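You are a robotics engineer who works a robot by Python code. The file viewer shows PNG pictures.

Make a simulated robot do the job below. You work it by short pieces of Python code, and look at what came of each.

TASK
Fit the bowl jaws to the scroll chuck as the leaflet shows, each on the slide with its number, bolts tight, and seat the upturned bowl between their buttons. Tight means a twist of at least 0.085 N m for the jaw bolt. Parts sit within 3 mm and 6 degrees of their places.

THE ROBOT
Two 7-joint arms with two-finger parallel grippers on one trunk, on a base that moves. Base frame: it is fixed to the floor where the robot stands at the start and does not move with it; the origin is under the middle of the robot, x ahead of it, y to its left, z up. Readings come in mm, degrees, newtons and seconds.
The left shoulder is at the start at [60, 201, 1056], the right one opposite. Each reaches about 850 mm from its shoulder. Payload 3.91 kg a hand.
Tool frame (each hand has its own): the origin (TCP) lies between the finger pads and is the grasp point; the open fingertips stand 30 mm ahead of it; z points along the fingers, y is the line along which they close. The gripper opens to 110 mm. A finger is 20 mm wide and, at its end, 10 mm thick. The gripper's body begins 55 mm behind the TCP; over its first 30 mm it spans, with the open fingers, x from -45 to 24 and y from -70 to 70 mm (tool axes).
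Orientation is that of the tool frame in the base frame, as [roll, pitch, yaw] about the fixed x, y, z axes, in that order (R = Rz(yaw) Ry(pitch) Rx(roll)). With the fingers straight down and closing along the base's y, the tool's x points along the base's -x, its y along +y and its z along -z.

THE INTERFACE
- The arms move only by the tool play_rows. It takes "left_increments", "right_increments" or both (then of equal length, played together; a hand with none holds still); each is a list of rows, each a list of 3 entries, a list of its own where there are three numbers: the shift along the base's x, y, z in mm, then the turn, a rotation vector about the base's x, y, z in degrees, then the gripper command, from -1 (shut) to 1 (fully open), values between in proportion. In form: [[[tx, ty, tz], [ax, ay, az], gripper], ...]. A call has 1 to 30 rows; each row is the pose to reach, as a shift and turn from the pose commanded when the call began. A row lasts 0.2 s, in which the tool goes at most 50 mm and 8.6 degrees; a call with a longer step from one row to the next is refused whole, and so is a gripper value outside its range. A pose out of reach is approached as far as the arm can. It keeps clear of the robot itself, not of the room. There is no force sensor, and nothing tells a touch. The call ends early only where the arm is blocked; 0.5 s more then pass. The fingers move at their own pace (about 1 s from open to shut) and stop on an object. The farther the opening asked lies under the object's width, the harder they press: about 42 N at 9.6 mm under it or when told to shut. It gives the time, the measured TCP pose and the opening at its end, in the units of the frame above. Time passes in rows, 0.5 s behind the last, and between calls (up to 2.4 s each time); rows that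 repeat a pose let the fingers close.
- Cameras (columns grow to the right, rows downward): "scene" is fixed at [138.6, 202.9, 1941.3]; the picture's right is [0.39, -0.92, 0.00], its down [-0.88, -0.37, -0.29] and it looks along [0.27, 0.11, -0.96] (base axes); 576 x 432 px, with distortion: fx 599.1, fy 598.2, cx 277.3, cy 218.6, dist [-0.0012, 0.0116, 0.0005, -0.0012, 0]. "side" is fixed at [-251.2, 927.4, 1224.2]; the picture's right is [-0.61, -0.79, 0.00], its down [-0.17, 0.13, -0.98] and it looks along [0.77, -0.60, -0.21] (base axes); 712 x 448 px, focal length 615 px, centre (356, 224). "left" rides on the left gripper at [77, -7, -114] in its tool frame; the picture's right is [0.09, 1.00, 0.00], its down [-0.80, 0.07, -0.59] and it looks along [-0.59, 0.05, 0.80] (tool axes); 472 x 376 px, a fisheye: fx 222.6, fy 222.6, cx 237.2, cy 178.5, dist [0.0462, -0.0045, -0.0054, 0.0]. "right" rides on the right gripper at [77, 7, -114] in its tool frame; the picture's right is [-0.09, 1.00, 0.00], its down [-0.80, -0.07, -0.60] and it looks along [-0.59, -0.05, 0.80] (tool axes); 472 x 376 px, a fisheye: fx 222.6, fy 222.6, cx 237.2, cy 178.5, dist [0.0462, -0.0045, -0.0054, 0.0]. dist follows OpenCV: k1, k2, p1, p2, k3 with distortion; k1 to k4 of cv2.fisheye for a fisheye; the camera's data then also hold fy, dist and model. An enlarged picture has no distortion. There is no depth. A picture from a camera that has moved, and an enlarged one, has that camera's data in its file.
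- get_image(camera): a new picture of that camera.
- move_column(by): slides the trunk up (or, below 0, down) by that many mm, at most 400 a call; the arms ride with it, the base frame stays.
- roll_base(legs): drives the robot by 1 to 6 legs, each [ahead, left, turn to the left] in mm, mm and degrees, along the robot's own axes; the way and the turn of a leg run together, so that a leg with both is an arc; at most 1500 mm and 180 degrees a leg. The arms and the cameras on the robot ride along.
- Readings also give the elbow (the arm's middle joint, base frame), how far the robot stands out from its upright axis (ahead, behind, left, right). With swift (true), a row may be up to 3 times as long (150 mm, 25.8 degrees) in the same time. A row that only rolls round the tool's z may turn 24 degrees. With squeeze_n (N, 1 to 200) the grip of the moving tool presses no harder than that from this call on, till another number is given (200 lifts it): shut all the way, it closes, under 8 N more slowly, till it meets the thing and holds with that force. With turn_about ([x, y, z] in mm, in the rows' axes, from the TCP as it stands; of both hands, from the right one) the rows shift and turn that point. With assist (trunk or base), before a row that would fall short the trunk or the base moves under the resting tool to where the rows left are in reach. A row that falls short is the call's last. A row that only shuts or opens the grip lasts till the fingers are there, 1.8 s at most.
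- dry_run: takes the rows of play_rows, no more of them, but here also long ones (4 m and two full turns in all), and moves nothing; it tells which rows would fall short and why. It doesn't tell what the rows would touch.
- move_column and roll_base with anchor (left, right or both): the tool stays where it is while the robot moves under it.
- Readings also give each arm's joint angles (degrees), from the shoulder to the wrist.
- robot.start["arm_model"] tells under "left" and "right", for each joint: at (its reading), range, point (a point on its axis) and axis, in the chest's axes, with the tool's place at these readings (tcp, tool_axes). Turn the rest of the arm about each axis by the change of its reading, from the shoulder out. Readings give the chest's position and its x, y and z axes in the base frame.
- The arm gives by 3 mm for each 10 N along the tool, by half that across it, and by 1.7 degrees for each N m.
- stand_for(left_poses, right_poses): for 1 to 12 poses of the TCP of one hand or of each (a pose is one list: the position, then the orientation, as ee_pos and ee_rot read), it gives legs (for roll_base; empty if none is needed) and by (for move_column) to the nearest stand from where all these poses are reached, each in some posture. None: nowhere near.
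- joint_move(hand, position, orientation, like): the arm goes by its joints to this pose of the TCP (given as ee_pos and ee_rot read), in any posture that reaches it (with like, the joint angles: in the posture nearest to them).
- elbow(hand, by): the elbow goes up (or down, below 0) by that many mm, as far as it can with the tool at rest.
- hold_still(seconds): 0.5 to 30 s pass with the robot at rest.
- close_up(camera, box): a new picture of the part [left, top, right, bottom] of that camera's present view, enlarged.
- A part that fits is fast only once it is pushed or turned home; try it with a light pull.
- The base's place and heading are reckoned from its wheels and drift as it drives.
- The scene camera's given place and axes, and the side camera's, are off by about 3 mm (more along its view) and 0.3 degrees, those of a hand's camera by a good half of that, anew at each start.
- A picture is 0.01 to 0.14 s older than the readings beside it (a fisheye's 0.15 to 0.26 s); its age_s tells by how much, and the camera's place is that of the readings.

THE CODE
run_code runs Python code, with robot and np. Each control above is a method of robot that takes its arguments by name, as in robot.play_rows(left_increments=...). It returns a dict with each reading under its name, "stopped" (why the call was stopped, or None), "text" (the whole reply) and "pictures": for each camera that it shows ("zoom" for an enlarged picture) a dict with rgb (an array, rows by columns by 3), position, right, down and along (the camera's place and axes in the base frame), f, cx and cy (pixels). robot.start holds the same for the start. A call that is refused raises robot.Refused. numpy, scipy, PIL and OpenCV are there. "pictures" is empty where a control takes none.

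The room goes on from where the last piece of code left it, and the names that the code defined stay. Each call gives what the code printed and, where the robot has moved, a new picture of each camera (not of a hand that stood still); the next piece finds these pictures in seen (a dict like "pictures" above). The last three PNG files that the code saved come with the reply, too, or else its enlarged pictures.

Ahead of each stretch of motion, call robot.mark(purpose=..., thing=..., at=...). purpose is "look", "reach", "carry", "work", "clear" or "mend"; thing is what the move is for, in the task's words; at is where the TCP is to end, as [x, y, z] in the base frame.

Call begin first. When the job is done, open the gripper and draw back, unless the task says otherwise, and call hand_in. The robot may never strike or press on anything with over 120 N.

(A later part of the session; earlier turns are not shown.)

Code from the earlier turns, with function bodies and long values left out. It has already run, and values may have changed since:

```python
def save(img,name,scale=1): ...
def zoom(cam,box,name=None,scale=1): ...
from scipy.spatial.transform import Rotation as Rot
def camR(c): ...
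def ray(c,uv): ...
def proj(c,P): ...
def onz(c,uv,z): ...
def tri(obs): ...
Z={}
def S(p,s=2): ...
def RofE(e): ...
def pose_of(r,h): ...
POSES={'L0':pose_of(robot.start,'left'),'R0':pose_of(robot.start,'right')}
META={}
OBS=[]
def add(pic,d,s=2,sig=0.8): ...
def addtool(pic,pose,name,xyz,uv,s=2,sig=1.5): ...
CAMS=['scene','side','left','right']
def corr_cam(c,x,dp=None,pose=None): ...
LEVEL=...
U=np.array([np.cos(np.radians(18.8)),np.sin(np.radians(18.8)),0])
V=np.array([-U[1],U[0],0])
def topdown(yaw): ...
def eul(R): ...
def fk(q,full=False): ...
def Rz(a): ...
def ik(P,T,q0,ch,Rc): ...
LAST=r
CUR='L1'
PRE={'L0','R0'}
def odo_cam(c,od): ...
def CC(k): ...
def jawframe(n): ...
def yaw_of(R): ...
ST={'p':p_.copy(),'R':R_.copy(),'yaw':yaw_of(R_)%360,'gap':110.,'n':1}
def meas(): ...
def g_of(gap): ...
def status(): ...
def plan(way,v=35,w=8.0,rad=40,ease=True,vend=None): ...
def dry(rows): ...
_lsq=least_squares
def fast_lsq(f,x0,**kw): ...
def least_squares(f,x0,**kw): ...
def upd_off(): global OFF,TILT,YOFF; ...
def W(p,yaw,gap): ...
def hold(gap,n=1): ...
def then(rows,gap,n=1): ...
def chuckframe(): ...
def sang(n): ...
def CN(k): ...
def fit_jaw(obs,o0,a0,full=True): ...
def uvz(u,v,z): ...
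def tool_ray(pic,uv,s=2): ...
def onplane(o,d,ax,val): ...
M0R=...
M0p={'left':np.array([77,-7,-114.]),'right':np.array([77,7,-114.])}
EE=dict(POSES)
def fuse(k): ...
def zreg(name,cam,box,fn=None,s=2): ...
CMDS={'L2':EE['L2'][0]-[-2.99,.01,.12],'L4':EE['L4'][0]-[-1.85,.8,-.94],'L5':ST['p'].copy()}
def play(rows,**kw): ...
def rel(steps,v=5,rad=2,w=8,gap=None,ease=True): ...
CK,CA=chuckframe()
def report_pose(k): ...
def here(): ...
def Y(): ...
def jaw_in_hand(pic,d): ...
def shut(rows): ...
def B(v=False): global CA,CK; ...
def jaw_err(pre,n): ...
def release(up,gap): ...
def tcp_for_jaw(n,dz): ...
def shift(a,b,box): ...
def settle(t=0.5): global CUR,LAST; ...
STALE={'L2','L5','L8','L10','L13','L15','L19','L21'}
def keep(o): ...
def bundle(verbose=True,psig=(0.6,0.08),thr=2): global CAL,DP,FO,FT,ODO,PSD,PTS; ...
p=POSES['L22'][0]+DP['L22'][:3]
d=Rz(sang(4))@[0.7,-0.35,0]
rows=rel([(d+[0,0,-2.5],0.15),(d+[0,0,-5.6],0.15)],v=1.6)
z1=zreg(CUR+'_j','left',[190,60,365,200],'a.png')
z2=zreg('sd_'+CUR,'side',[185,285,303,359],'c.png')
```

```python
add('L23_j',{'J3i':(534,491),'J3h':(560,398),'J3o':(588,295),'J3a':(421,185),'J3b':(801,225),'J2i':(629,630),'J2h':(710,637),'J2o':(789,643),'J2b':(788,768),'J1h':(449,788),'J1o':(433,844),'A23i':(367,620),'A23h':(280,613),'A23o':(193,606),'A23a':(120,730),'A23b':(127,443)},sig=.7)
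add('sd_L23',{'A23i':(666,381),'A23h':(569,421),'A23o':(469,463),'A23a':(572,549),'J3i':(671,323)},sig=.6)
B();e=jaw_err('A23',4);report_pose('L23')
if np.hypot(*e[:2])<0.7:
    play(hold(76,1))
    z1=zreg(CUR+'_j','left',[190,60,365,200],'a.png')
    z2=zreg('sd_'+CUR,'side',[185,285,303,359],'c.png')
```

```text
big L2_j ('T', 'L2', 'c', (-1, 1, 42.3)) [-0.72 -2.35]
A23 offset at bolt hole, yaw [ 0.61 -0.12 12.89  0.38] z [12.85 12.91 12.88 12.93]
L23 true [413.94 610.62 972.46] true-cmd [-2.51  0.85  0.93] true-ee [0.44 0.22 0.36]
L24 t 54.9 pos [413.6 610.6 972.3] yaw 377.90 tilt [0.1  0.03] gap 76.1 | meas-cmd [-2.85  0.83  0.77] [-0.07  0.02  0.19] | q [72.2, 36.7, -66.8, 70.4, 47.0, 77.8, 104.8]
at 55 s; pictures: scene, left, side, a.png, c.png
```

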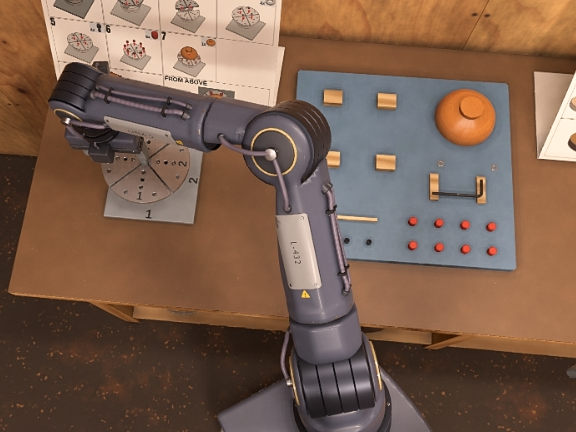

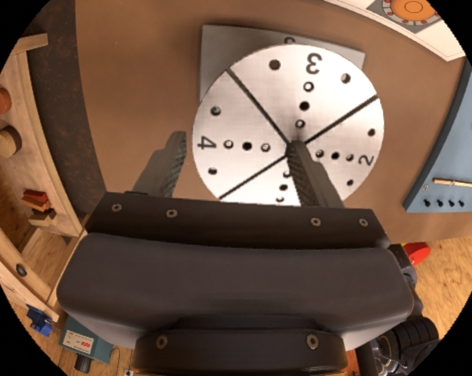

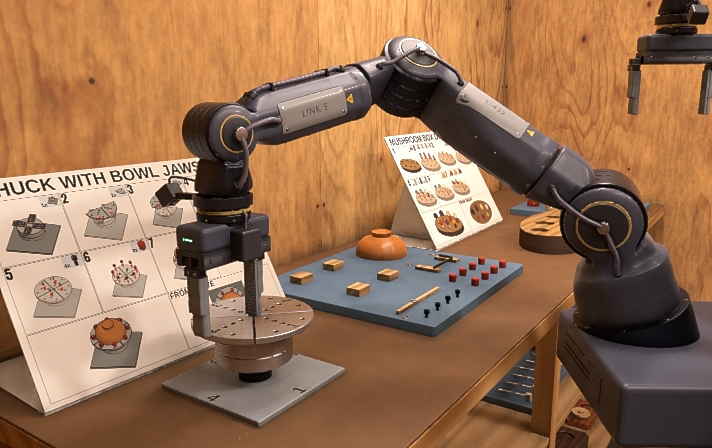

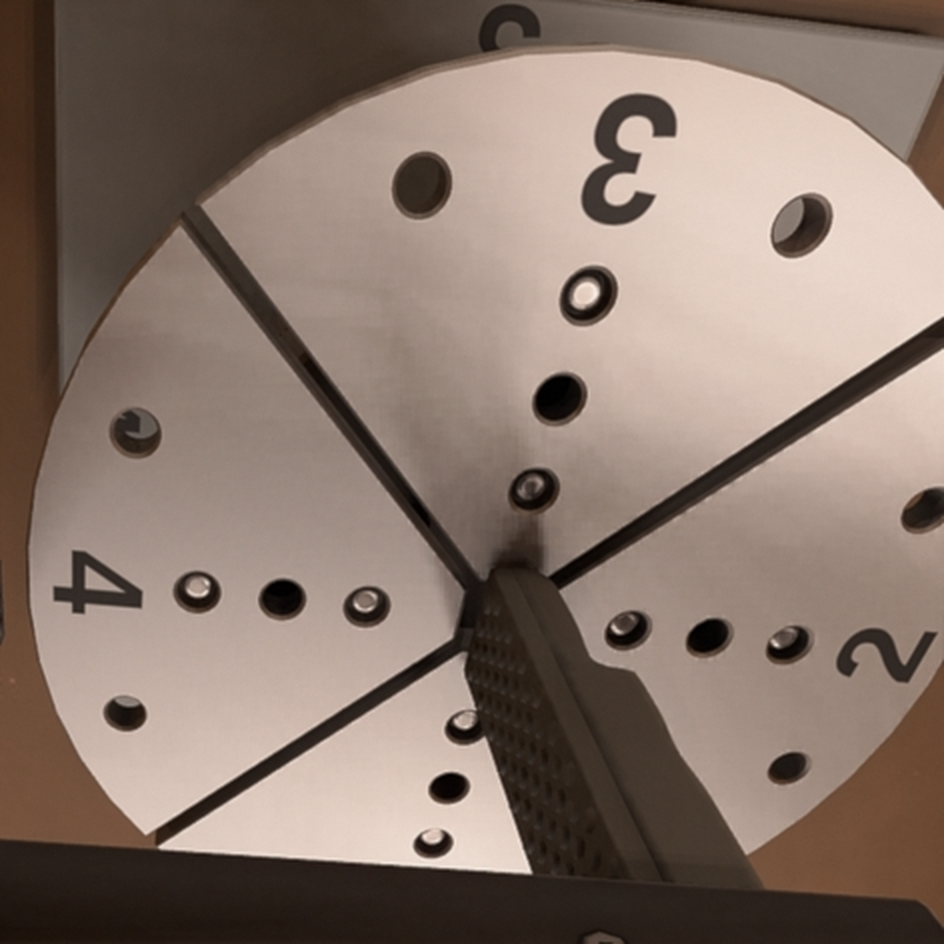

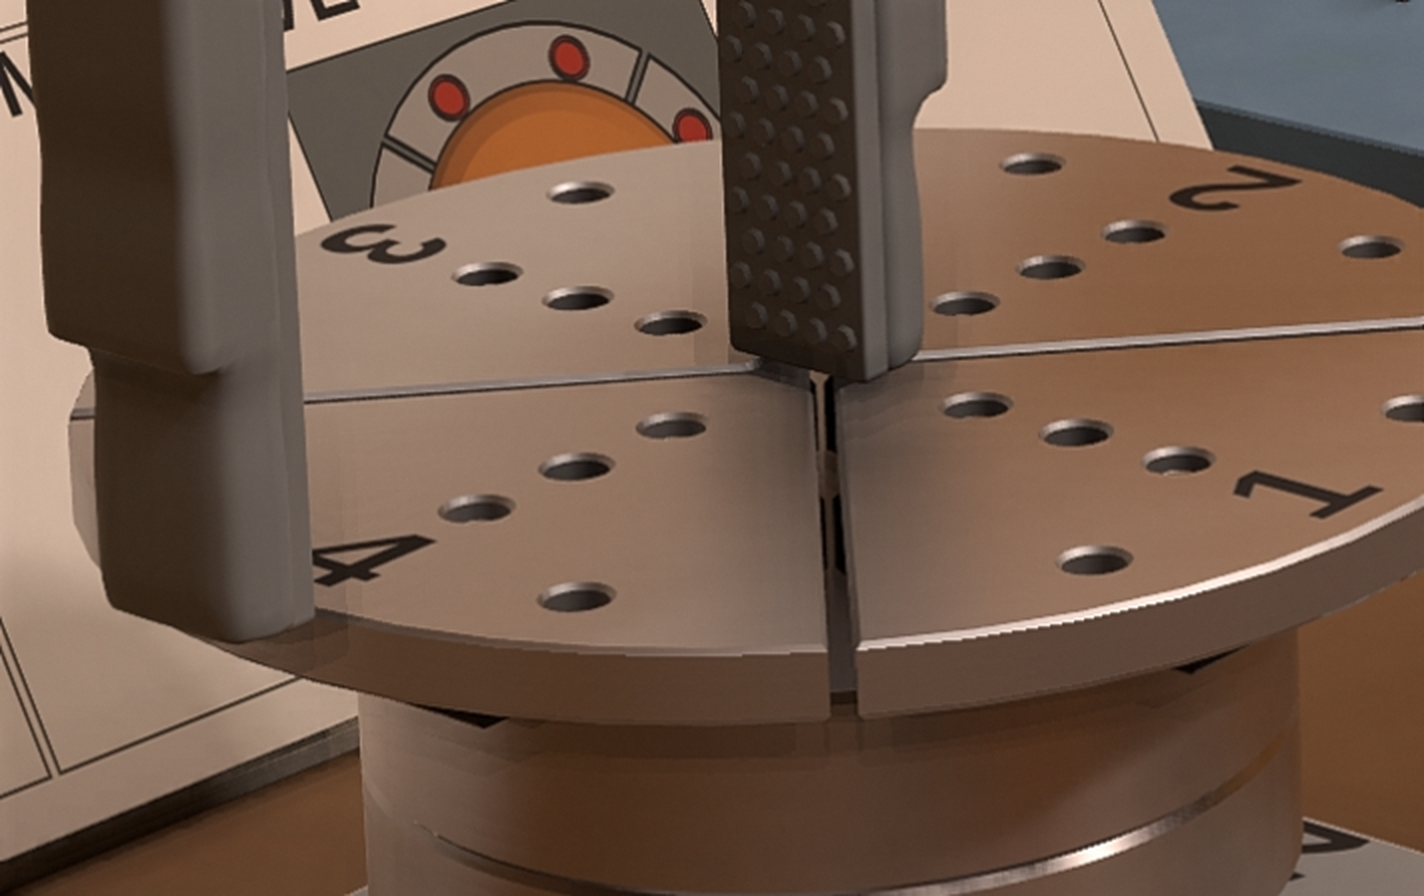

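```python
add('L24_j',{'J3i':(534,491),'J3h':(560,398),'J3o':(588,295),'J3a':(422,185),'J3b':(801,225),'J2i':(629,630),'J2h':(710,637),'J2o':(789,643),'J2b':(788,768),'J1h':(449,787),'J1o':(433,844),'J4i':(367,606),'J4h':(282,598),'J4o':(197,591),'J4a':(125,713),'J4b':(136,432)},sig=.7)
add('sd_L24',{'J4i':(672,425),'J4h':(576,466),'J4o':(477,508),'J4a':(576,597)},sig=.6)
addtool('sd_L24','L24','c',(-1,1,38),(866,382),sig=1.);addtool('sd_L24','L24','c',(1,1,38),(731,348),sig=1.)
B();jaw_err('J4',4);report_pose('L24')
def uv_(P): return np.array([P@U,P@V,P[2]])
for n in ['wA','wB','wC','wD','b1','b2','b3','b4','k1','k5','foot']: print(n,PTS[n],uv_(PTS[n]))
c=CC('sc_bolts');s_=CC('sd_bolts')
print('stick corners',[uv_(tri([(c,S(a)),(s_,S(b))])[0]) for a,b in [((141,241),(193,492)),((140,274),(231,498)),((1074,304),(683,203)),((1074,338),(718,208))]])
P=tri([(c,S((140,274))),(s_,S((231,498)))])[0]
o_,d_=ray(s_,S((232,544)));t=np.linalg.norm((P-o_)[:2])/np.linalg.norm(d_[:2]);ZT=(o_+t*d_)[2];print('tray z',ZT)
print('tray left edge',[uv_(onz(c,S(uv),ZT)) for uv in [(52,250),(40,500)]])
P=PTS['wA'];print('washer dia',np.linalg.norm(onz(c,S((69,368)),P[2])-onz(c,S((144,368)),P[2])),np.linalg.norm(onz(c,S((85,368)),P[2])-onz(c,S((128,368)),P[2])))
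c=CC('sc_bowl');print('key blocks',[uv_(onz(c,S(uv),875.5)) for uv in [(228,812),(300,815),(634,840),(707,843)]])
print('bowl rim near',uv_(onz(c,S((545,574)),ZT)))
```

```text
big L2_j ('T', 'L2', 'c', (-1, 1, 42.3)) [-0.73 -2.38]
J4 offset at bolt hole, yaw [ 0.08 -0.02  7.83  0.05] z [7.87 7.83 7.84 7.8 ]
L24 true [413.98 610.69 972.56] true-cmd [-2.48  0.92  1.03] true-ee [0.38 0.09 0.26]
wA [439.92 289.76 868.9 ] [509.83 132.53 868.9 ]
wB [475.18 239.06 875.85] [526.87  73.17 875.85]
wC [659.2   74.48 868.88] [ 648.03 -141.93  868.88]
wD [690.06 -23.05 868.87] [ 645.82 -244.2   868.87]
b1 [419.86 262.84 880.24] [482.16 113.51 880.24]
b2 [432.34 224.84 880.28] [481.74  73.52 880.28]
b3 [444.92 186.96 880.26] [481.43  33.6  880.26]
b4 [457.62 148.82 880.26] [481.17  -6.59 880.26]
k1 [526.28  87.46 881.64] [526.39 -86.81 881.64]
k5 [482.73  72.95 881.62] [480.48 -86.51 881.62]
foot [766.08  61.52 919.14] [ 745.04 -188.64  919.14]
stick corners [array([529.98, 128.17, 874.11]), array([524.3 , 128.01, 874.35]), array([529.16, -21.92, 874.03]), array([523.39, -21.98, 874.22])]
tray z 867.7761089633672
tray left edge [array([529.54, 142.39, 867.78]), array([487.61, 141.84, 867.78])]
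washer dia 12.065730766080081 6.917685638672418
key blocks [array([ 623.68, -119.75,  875.5 ]), array([ 623.99, -135.38,  875.5 ]), array([ 622.89, -207.73,  875.5 ]), array([ 623.22, -223.53,  875.5 ])]
bowl rim near [ 687.93 -192.49  867.78]
at 55 s; pictures: none, as the robot has not moved
```

```python
OFF_CH=np.array([-2.45,.75,.85]);OFF_TR=np.array([-1.8,.2,.2])
def zat(name,cam,P,half,fn,s=2):
    c=CAMFULL(cam);u=proj(c,P)
    hw,hh=(half,half) if cam=='left' else (half,half*448/712) if cam=='side' else (half,half*.75)
    Wd,Hd=(472,376) if cam=='left' else (712,448) if cam=='side' else (576,432)
    x0=int(np.clip(round(u[0]-hw),0,Wd-2*hw));y0=int(np.clip(round(u[1]-hh),0,Hd-2*hh))
    return zreg(name,cam,[x0,y0,x0+int(2*hw),y0+int(2*hh)],fn,s)
def CAMFULL(cam):
    if cam=='left':
        p,R=here(),topdown(Y());c=dict(robot.start['pictures']['left']);c['position']=p+R@M0p['left'];c['right'],c['down'],c['along']=M0R['left']@R.T
        return corr_cam(c,CAL['left'])
    return odo_cam(corr_cam(robot.start['pictures'][cam],CAL[cam]),ODO)
def go(way,gap=None,v=42,rad=35,n=2,**kw):
    rows=plan([W(*w) for w in way],v=v,rad=rad)
    if gap is not None: rows=[(p,R,gap) for p,R,g in rows]
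    return play(then(rows,rows[-1][2],n),**kw)
OFF=OFF_CH.copy();h0=here();y0=Y();OFF=OFF_TR.copy()
G=PTS['wB']+[0,0,28.4]
robot.mark(purpose="reach",thing="washer",at=G.tolist())
go([(h0+[0,0,45],y0,76),(G+[-5,40,110],288.3,30),(G+[0,0,45],288.3,22),(G,288.3,22)],n=3)
zreg(CUR+'_w','left',[200,105,280,185],'a.png')
zat('sd_'+CUR,'side',PTS['wB'],59,'b.png')
zreg('sc_'+CUR,'scene',[95,115,205,207],'c.png')
```

```text
L25 t 59.4 pos [473.8 240.9 905. ] yaw 288.60 tilt [-0.    0.32] gap 22.1 | meas-cmd [-3.18  2.04  0.95] [0.22 0.12 0.35] | q [11.4, 4.1, -48.2, 126.6, -13.2, 33.9, 99.8]
at 59 s; pictures: scene, left, side, a.png, b.png, c.png
```

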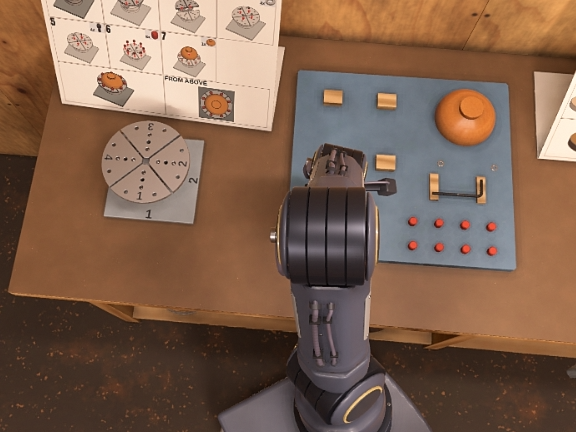

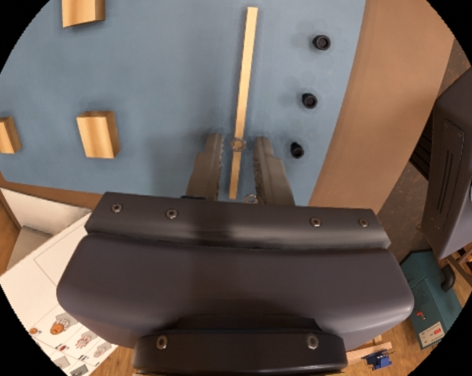

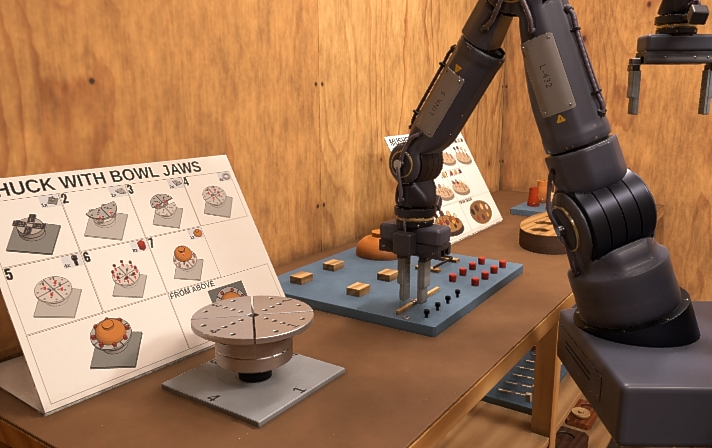

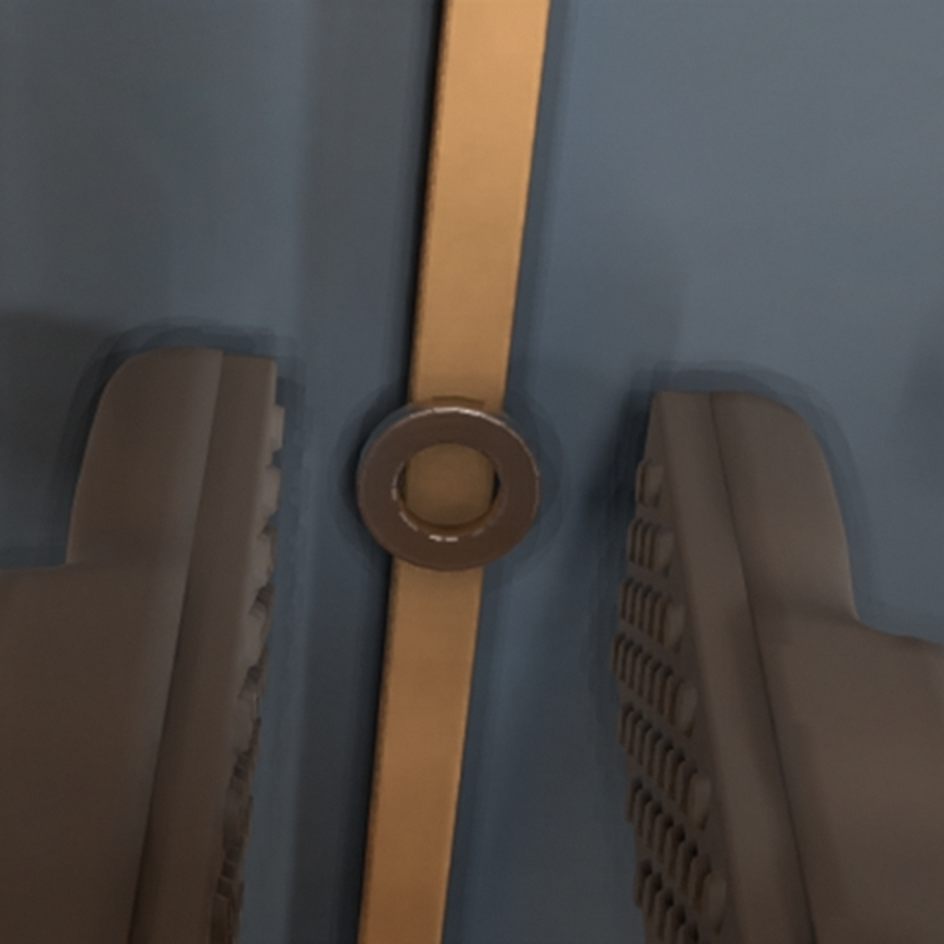

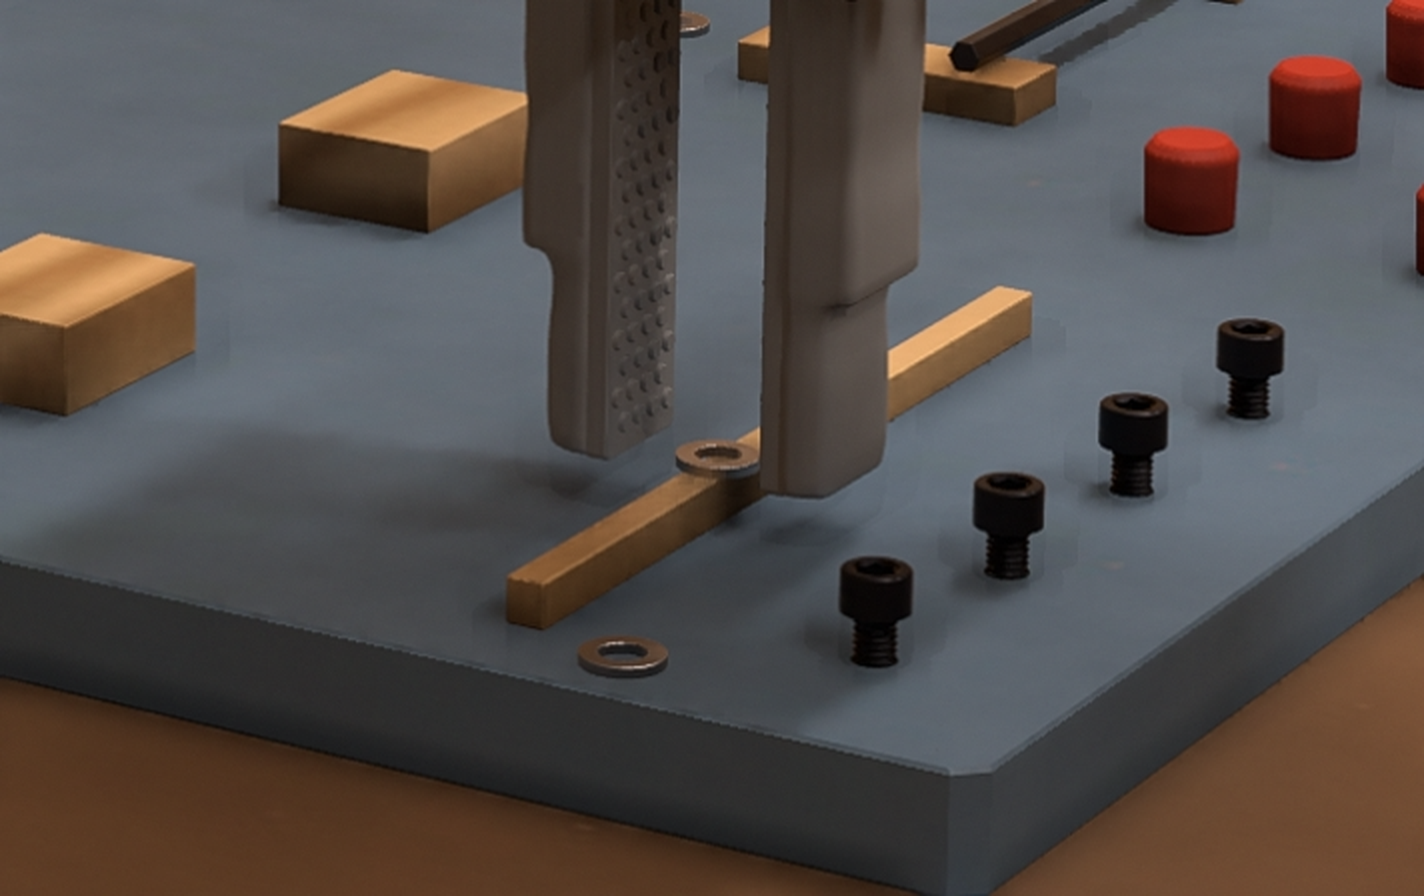

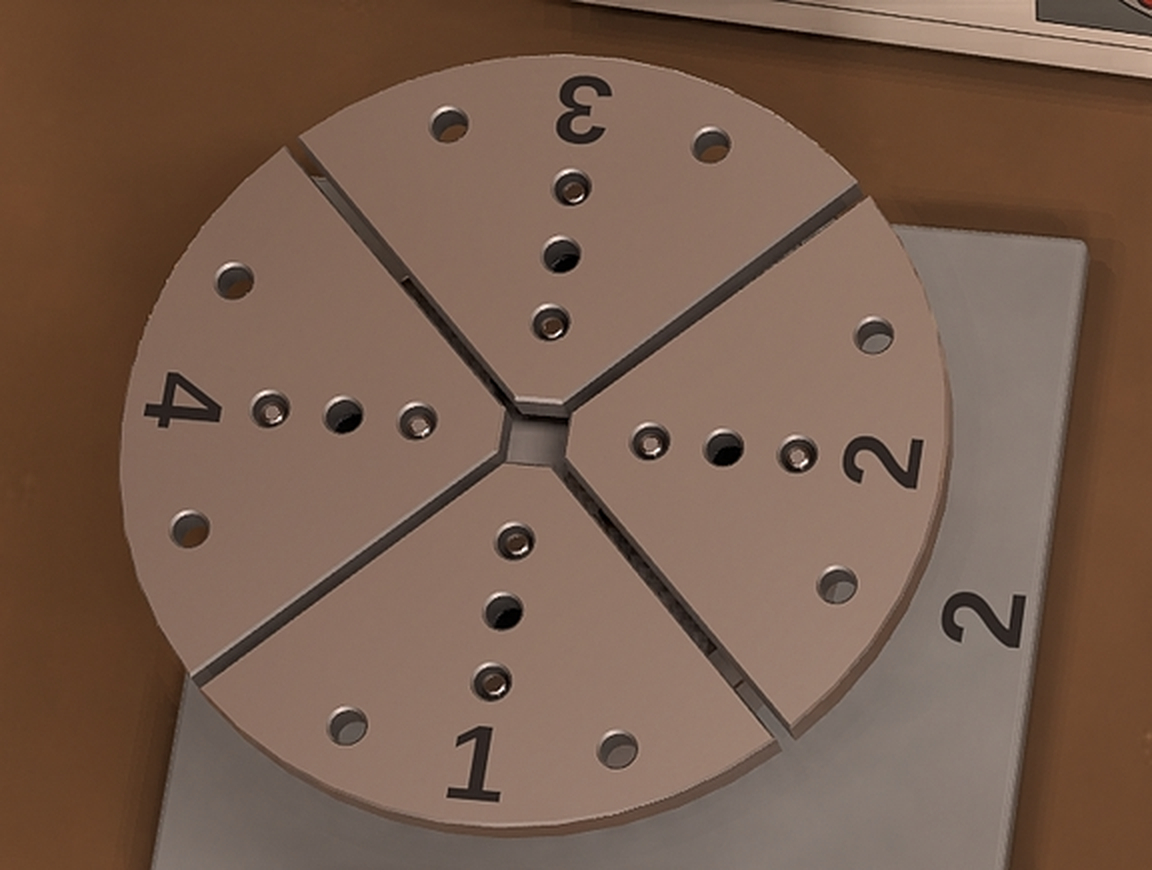

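```python
add('sc_L25',{'J1i':(515,540),'J1h':(503,610),'J1o':(491,681),'J1a':(617,749),'J1b':(347,725),'J2i':(650,441),'J2h':(724,447),'J2o':(798,454),'J2a':(874,335),'J2b':(837,584),
'J3i':(550,322),'J3h':(561,254),'J3o':(572,187),'J3a':(448,123),'J3b':(712,145),'J4i':(417,421),'J4h':(344,414),'J4o':(270,408),'J4a':(189,528),'J4b':(234,280)},sig=.6)
add('L25_w',{'wB':(448,488)},sig=.7)
g=11.05
addtool('L25_w','L25','c',(1,-1,g),(276,360));addtool('L25_w','L25','c',(1,1,g),(653,391));addtool('L25_w','L25','c',(-1,1,g),(612,660),sig=3)
addtool('sd_L25','L25','c',(-1,-1,g),(606,459),sig=1);addtool('sd_L25','L25','c',(1,-1,g),(673,425),sig=1.5);addtool('sd_L25','L25','c',(-1,1,g),(761,491),sig=1)
LEVEL.append(['J%d%s'%(i,t) for i in range(1,5) for t in 'ihoab'])
B(True);report_pose('L25')
for n in range(1,5): jaw_err('J%d'%n,n)
def TP_(k=None):
    k=k or CUR;return POSES[k][0]+DP[k][:3],Rot.from_rotvec(np.radians(DP[k][3:])).as_matrix()@POSES[k][1]
p,R=TP_();print('washer top in tool',R.T@(PTS['wB']-p))
```

```text
cost 112.41209833935832 1211
scene [ 2.47  0.17  7.98  0.37 -0.12  0.07] [1.67 1.55 0.89 0.08 0.09 0.07]
side [-1.81  1.32 -1.45 -0.09 -0.06 -0.17] [1.28 0.65 1.05 0.03 0.07 0.04]
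left [-0.8   0.18 -2.76 -0.03  0.02 -0.  ] [0.22 0.3  0.37 0.06 0.06 0.04]
right [ 1.58  0.47  2.09  0.06  0.05 -0.11] [1.17 1.26 1.09 0.13 0.12 0.1 ]
  L0 [-0.47 -0.28 -0.21  0.05  0.04 -0.   -0.1   0.16]
  L1 [ 0.08 -0.19 -0.33 -0.02  0.02  0.01  0.   -0.  ]
  L10 [ 0.55  0.02  0.67  0.03 -0.01  0.05  0.    0.  ]
  L11 [ 0.02  0.22  0.8   0.03 -0.03  0.01 -0.    0.  ]
  L13 [-0.69  0.2  -0.88 -0.08 -0.04  0.03 -0.    0.  ]
  L15 [ 0.39  0.84 -0.42 -0.01 -0.   -0.02  0.   -0.  ]
  L17 [ 0.12 -0.1  -0.96 -0.    0.   -0.04 -0.   -0.  ]
  L18 [-0.05  0.09 -1.06  0.01  0.01 -0.02  0.33 -0.06]
  L19 [ 0.45 -0.68  1.84 -0.01 -0.    0.01 -0.   -0.  ]
  L2 [ 0.92  0.54 -0.05  0.   -0.02  0.05 -0.08  0.07]
  L21 [-0.49 -0.15  4.77  0.01 -0.02 -0.07 -0.   -0.  ]
  L22 [-0.48 -0.59  0.71 -0.04 -0.   -0.05 -0.17 -0.03]
  L23 [-0.08 -0.15  0.15 -0.02 -0.   -0.    0.    0.  ]
  L24 [-0.17 -0.24  0.05 -0.01  0.    0.01 -0.12 -0.02]
  L25 [-0.08  0.18  0.21  0.    0.    0.   -0.09  0.04]
  L5 [-0.14  0.63  0.29  0.01 -0.01 -0.01 -0.01 -0.  ]
  L6 [-0.26 -0.77  0.22 -0.   -0.   -0.04 -0.    0.  ]
  L8 [ 0.04  0.14 -0.52 -0.    0.    0.01  0.    0.  ]
  R0 [ 0.37  0.3   0.05 -0.   -0.01 -0.03  0.03 -0.01]
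FT [ 9.72  0.9  29.97] ODO [-0.27  0.3  -0.32] [0.76 0.89 0.07]
  big L2_j ('T', 'L2', 'c', (-1, 1, 42.3)) [-0.72 -2.29]
  big L25_w ('T', 'L25', 'c', (-1, 1, 11.05)) [ 1.37 -3.86]
L25 true [474.14 240.14 905.98] true-cmd [-2.84  1.28  1.92] true-ee [ 0.34 -0.76  0.98]
J1 offset at bolt hole, yaw [ 0.34 -0.06  7.88 -0.28] z [7.92 7.88 7.9  7.83 7.88]
J2 offset at bolt hole, yaw [ 0.41 -0.21  7.87 -0.12] z [7.88 7.84 7.84 7.88 7.9 ]
J3 offset at bolt hole, yaw [ 0.34 -0.03  7.84  0.21] z [7.84 7.83 7.86 7.85 7.82]
J4 offset at bolt hole, yaw [ 0.04 -0.19  7.86 -0.06] z [7.86 7.84 7.86 7.84 7.88]
washer top in tool [ 1.56 -0.5  30.2 ]
at 59 s; pictures: none, as the robot has not moved
```

```python
d=R@[1.4,-0.5,2.0]
rows=rel([(d,0)],v=1.3,ease=False)
play(then(then(rows,22,1),0,1),squeeze_n=15)
zreg(CUR+'_w','left',[200,105,280,185],'a.png')
zat('sd_'+CUR,'side',PTS['wB'],59,'b.png')
```

```text
L26 t 61.4 pos [474.5 238.3 904. ] yaw 288.50 tilt [-0.13 -0.25] gap 11.2 | meas-cmd [-3.4   0.6   1.95] [-0.35  0.25  0.25] | q [12.0, 5.0, -47.8, 126.4, -11.3, 33.6, 98.2]
at 61 s; pictures: scene, left, side, a.png, b.png
```

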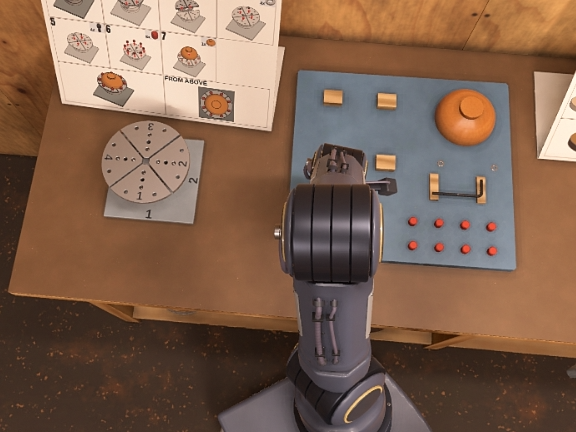

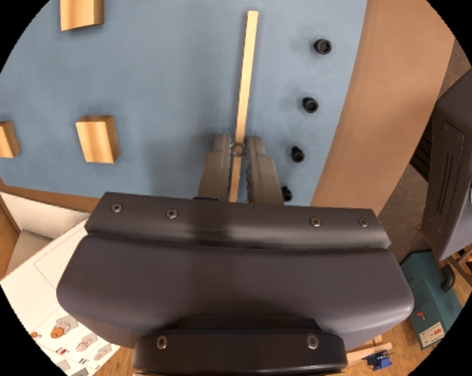

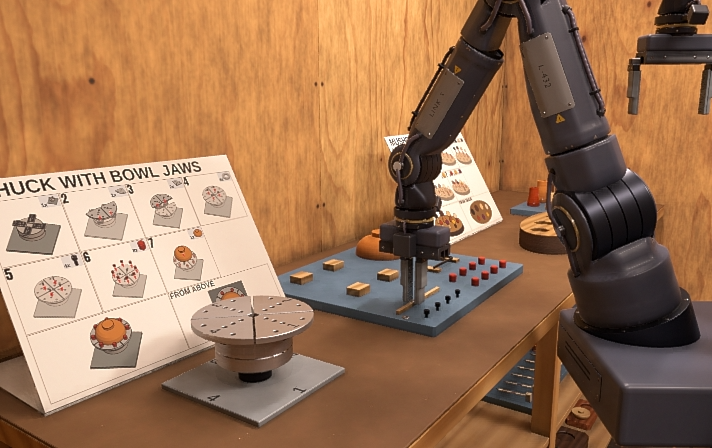

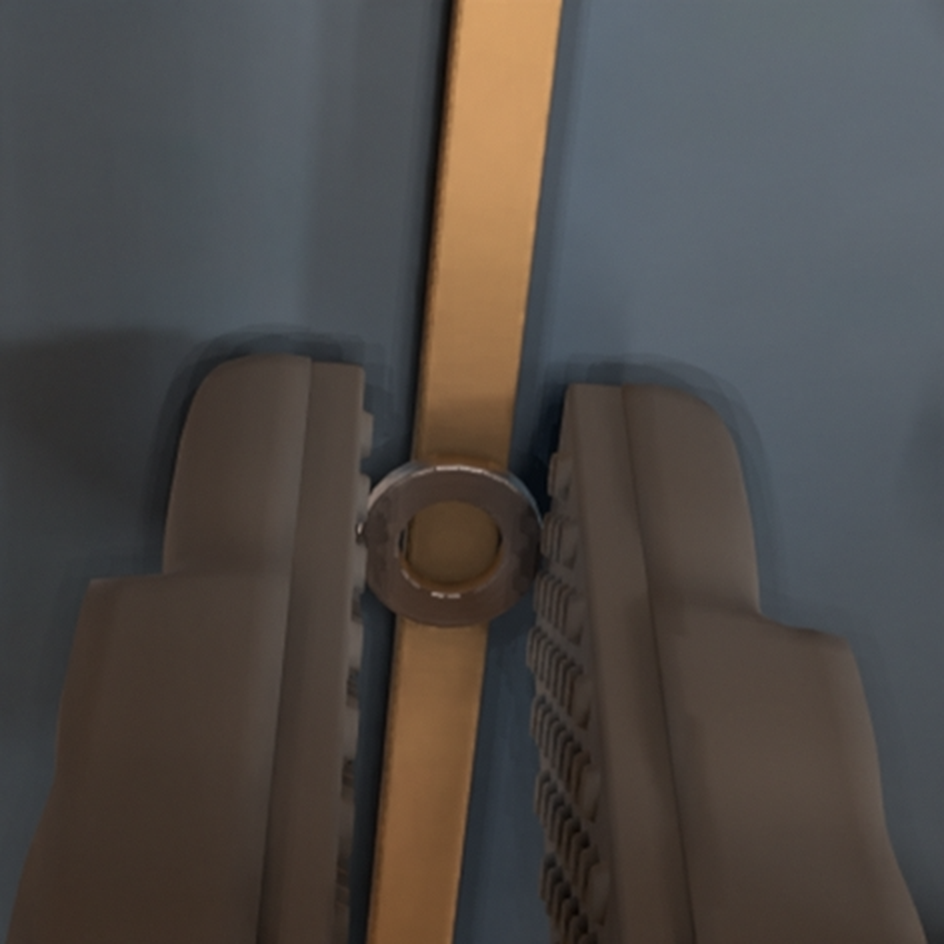

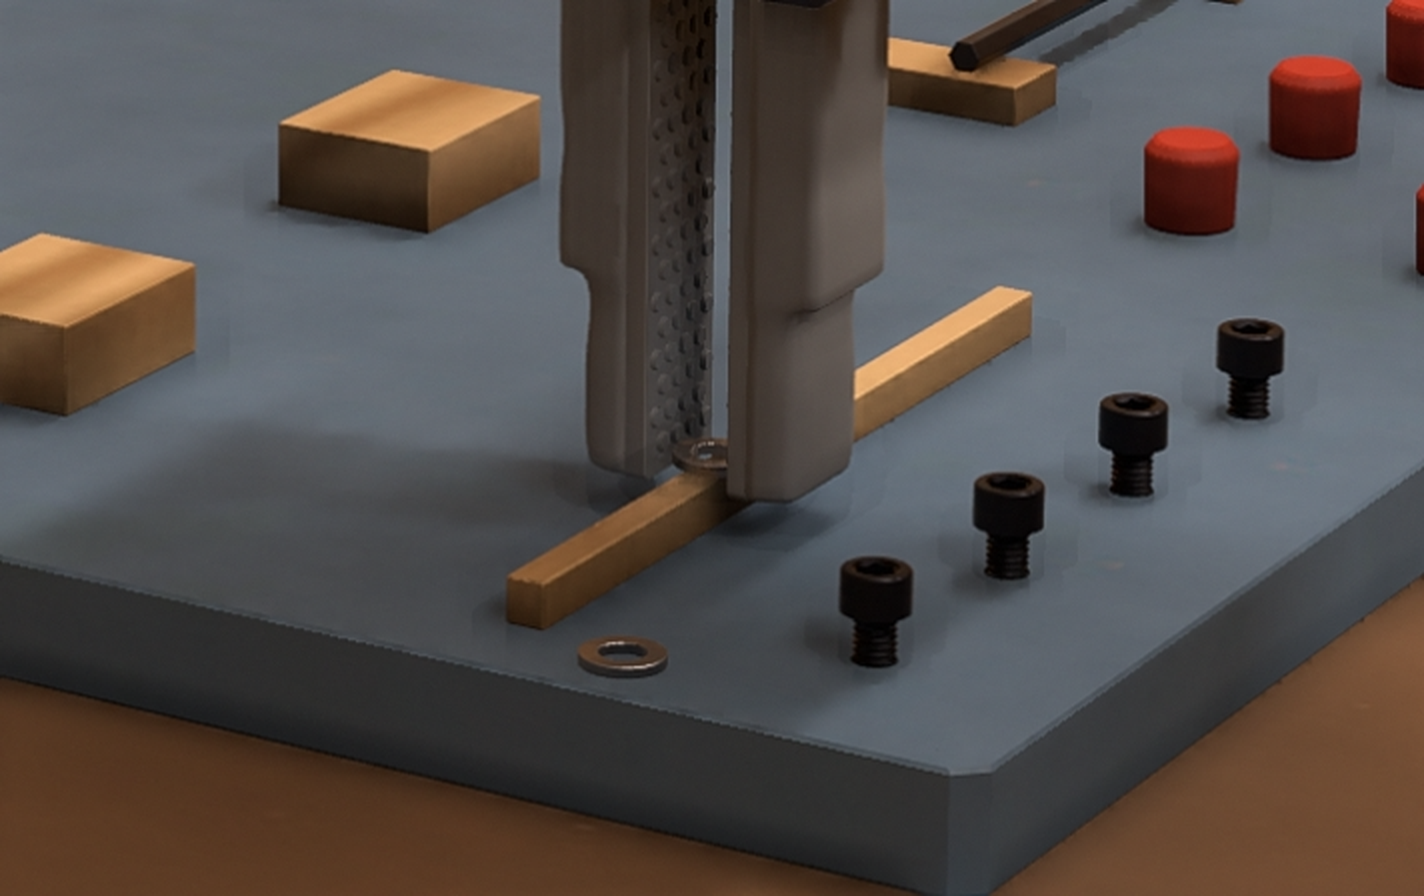

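```python
def in_tool(pic,uv,z): 
    o,d=tool_ray(pic,uv);return onplane(o,d,2,z)
WH=in_tool('L26_w',(452,546),28.1);print(WH)
def HOLE(n): return CK+Rz(sang(n))@[36.1,0,7.87]
OFF=np.array([-2.9,1.,1.9]);h0=here();y0=Y();OFF=OFF_CH.copy()
yw=332;P=HOLE(1)+[0,0,1.6+3]-topdown(yw)@WH
robot.mark(purpose="carry",thing="washer",at=(P-[0,0,3]).tolist())
go([(h0+[0,0,115],y0,0),(P+[5,-15,40],yw,0),(P,yw,0)],gap=0,n=3,rad=50)
def look_ch(P):
    zreg(CUR+'_j','left',[150,65,330,205],'a.png')
    zreg(CUR+'_w','left',[200,105,280,185],'b.png')
    zat('sd_'+CUR,'side',P,59,'c.png')
look_ch(HOLE(1))
```

```text
[-1.5   0.05 28.1 ]
L27 t 65.3 pos [394.7 558.2 975. ] yaw 331.80 tilt [ 0.22 -0.01] gap 11.1 | meas-cmd [-2.13  0.12  1.73] [-0.11 -0.1  -0.15] | q [-22.4, -29.2, -108.4, 85.5, -29.0, 64.9, 106.6]
at 65 s; pictures: scene, left, side, a.png, b.png, c.png
```

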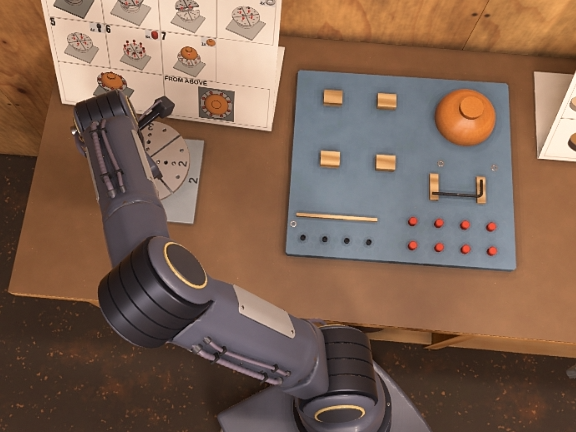

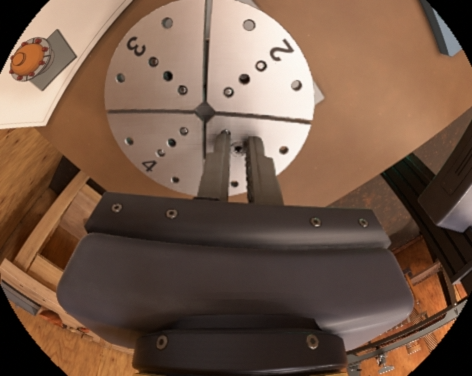

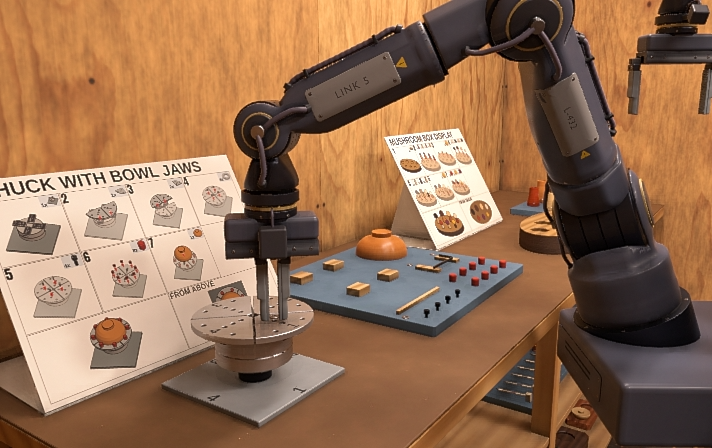

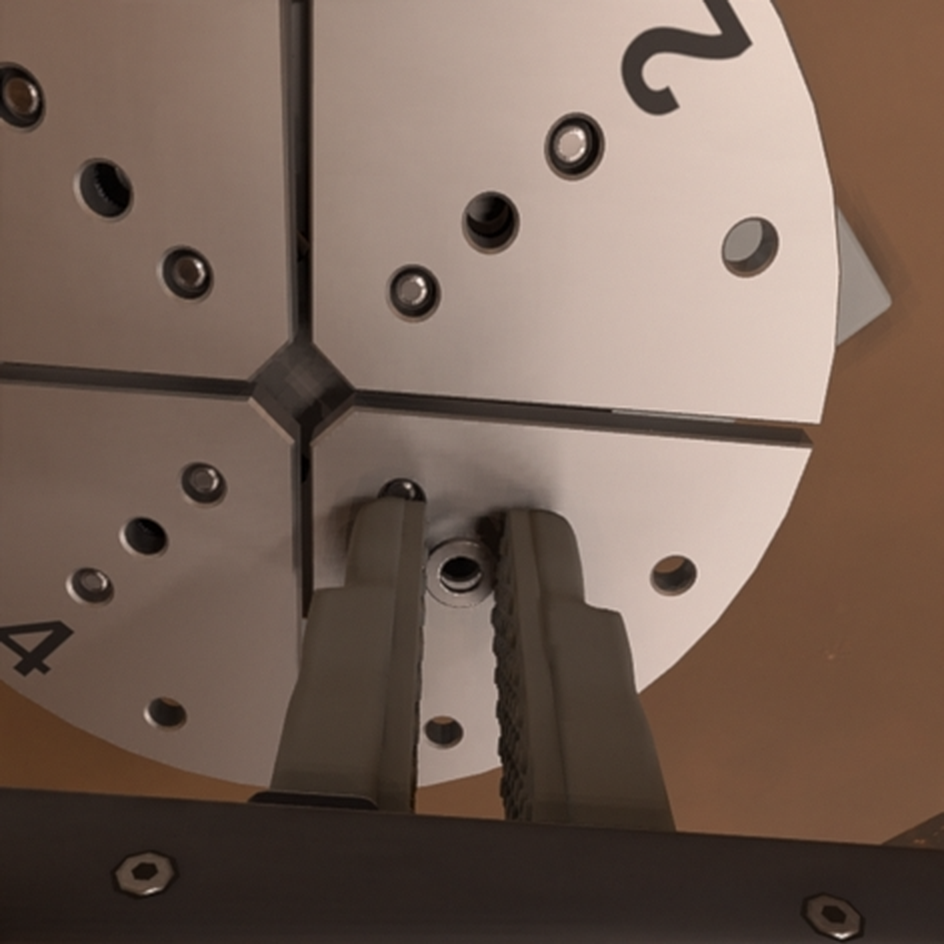

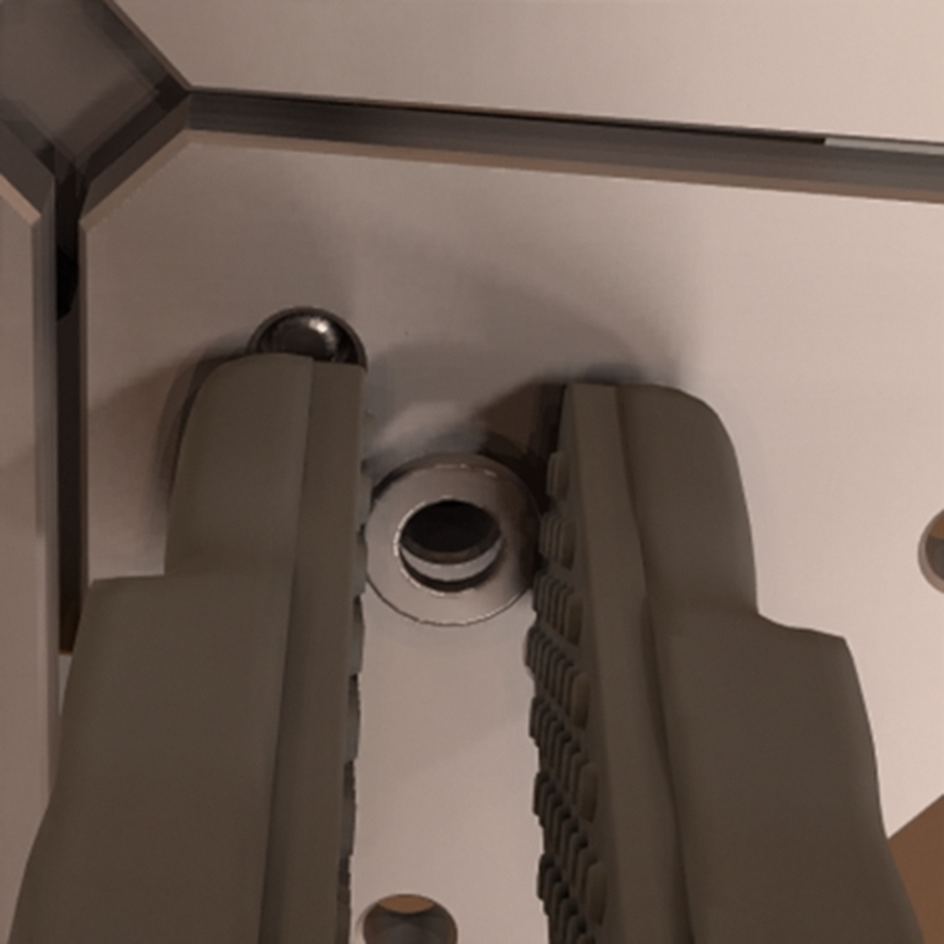

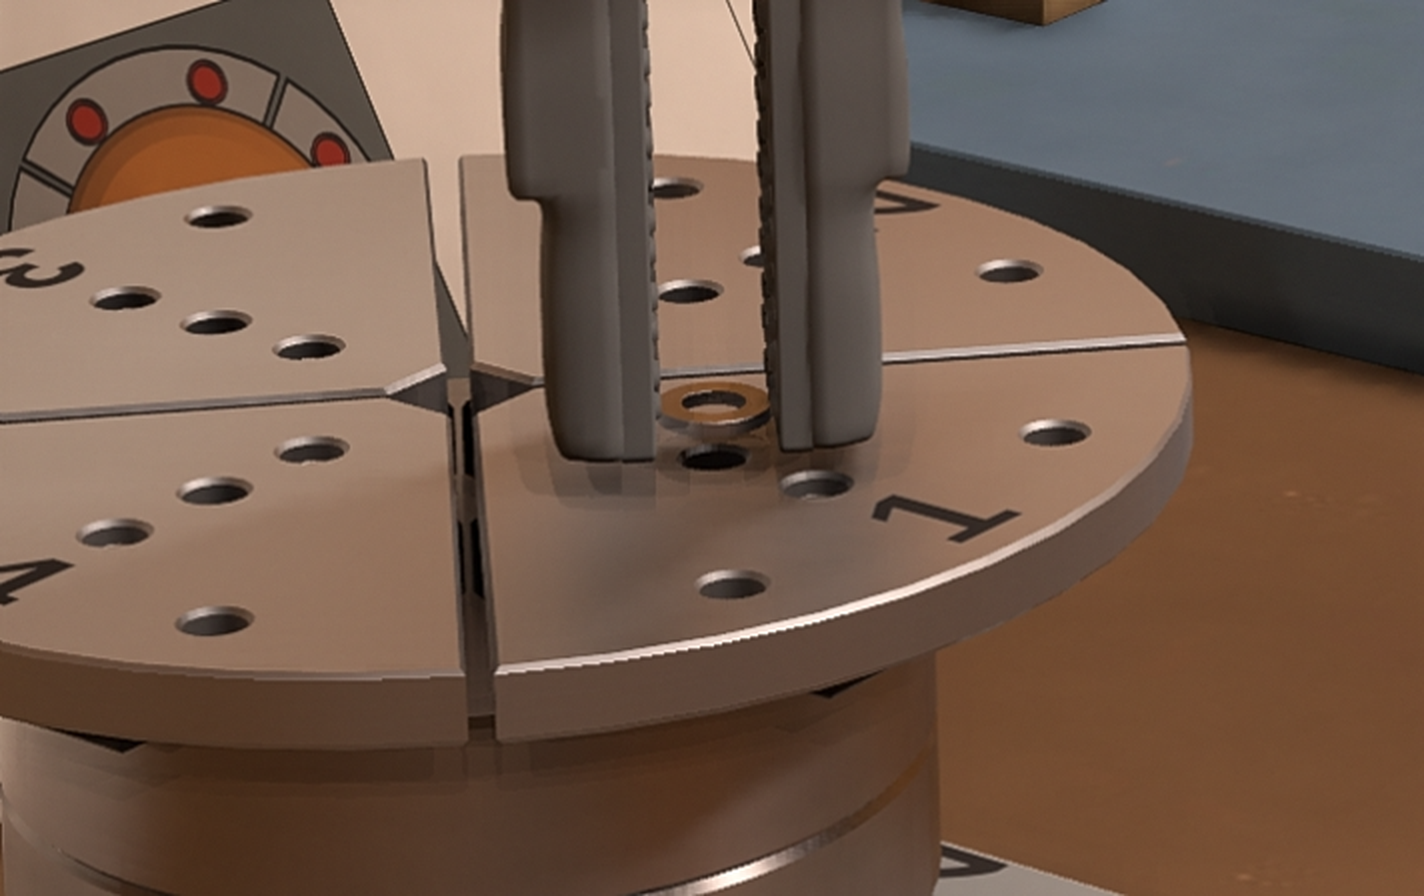

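```python
def local(static,tools=(),k=None,verbose=True):
    """static: list of (pic,{name:uv}); solves this pose's correction with the calibration frozen"""
    k=k or CUR
    def f(d):
        out=[]
        for pic,dd in static:
            c=corr_cam(Z[pic],CAL['left'],d,POSES[k])
            for n,uv in dd.items(): out+=list((proj(c,PTS[n])-S(uv))/.4)
        for pic,loc,uv in tools:
            w=POSES[k][0]+d[:3]+Rot.from_rotvec(np.radians(d[3:])).as_matrix()@POSES[k][1]@np.array(loc,float)
            out+=list((proj(CC(pic),w)-S(uv))/.8)
        return np.r_[out,d/[.8,.8,.8,.1,.1,.1]]
    s=_lsq(f,np.zeros(6));DP[k]=s.x
    if verbose: print('pose fit max px',np.abs(s.fun[:-6]).max()*.4,s.x);report_pose(k)
def part(hpic,huv,spic,suv):
    P,e=tri([(CC(hpic),S(huv)),(CC(spic),S(suv))]);p,R=TP_(META[hpic][1]);print('part',P,'miss',e,'in tool',R.T@(P-p));return P
local([('L27_j',{'J2i':(414,293),'J2h':(491,222),'J2o':(575,146),'J2b':(750,247),'J3i':(186,273),'J3h':(104,188),'J4i':(203,484),'J4h':(143,536),'J4o':(89,585),'J4a':(165,713),'J1a':(674,575),'J1b':(443,732)})])
P=part('L27_w',(451,545),'sd_L27',(714,402));print('offset',P-HOLE(1),'jaw hole',PTS['J1h']-HOLE(1))
```

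```text
pose fit max px 0.8687919967573379 [-0.71  0.4  -0.71  0.   -0.01  0.07]
L27 true [393.89 558.53 974.51] true-cmd [-2.94  0.46  1.23] true-ee [-0.81  0.33 -0.49]
part [393.15 559.06 947.19] miss [0.0, 0.0] in tool [-1.   -0.06 27.32]
offset [ 0.11 -0.43  5.76] jaw hole [-0.2  -0.01  0.01]
at 65 s; pictures: none, as the robot has not moved
```

```python
rows=rel([([-0.15,0.4,-1.2],0),([-0.15,0.4,-3.1],0)],v=1.2)
play(then(rows,0,1),quiet=True)
play(hold(17,1))
zreg(CUR+'_w','left',[200,105,280,185],'b.png')
zat('sd_'+CUR,'side',HOLE(1),59,'c.png')
```

```text
L29 t 67.6 pos [393.2 558.1 972.9] yaw 331.80 tilt [ 0.18 -0.09] gap 17.4 | meas-cmd [-3.48 -0.38  2.73] [-0.19 -0.06 -0.15] | q [-23.0, -29.6, -108.8, 85.4, -29.4, 64.8, 106.8]
at 68 s; pictures: scene, left, side, b.png, c.png
```

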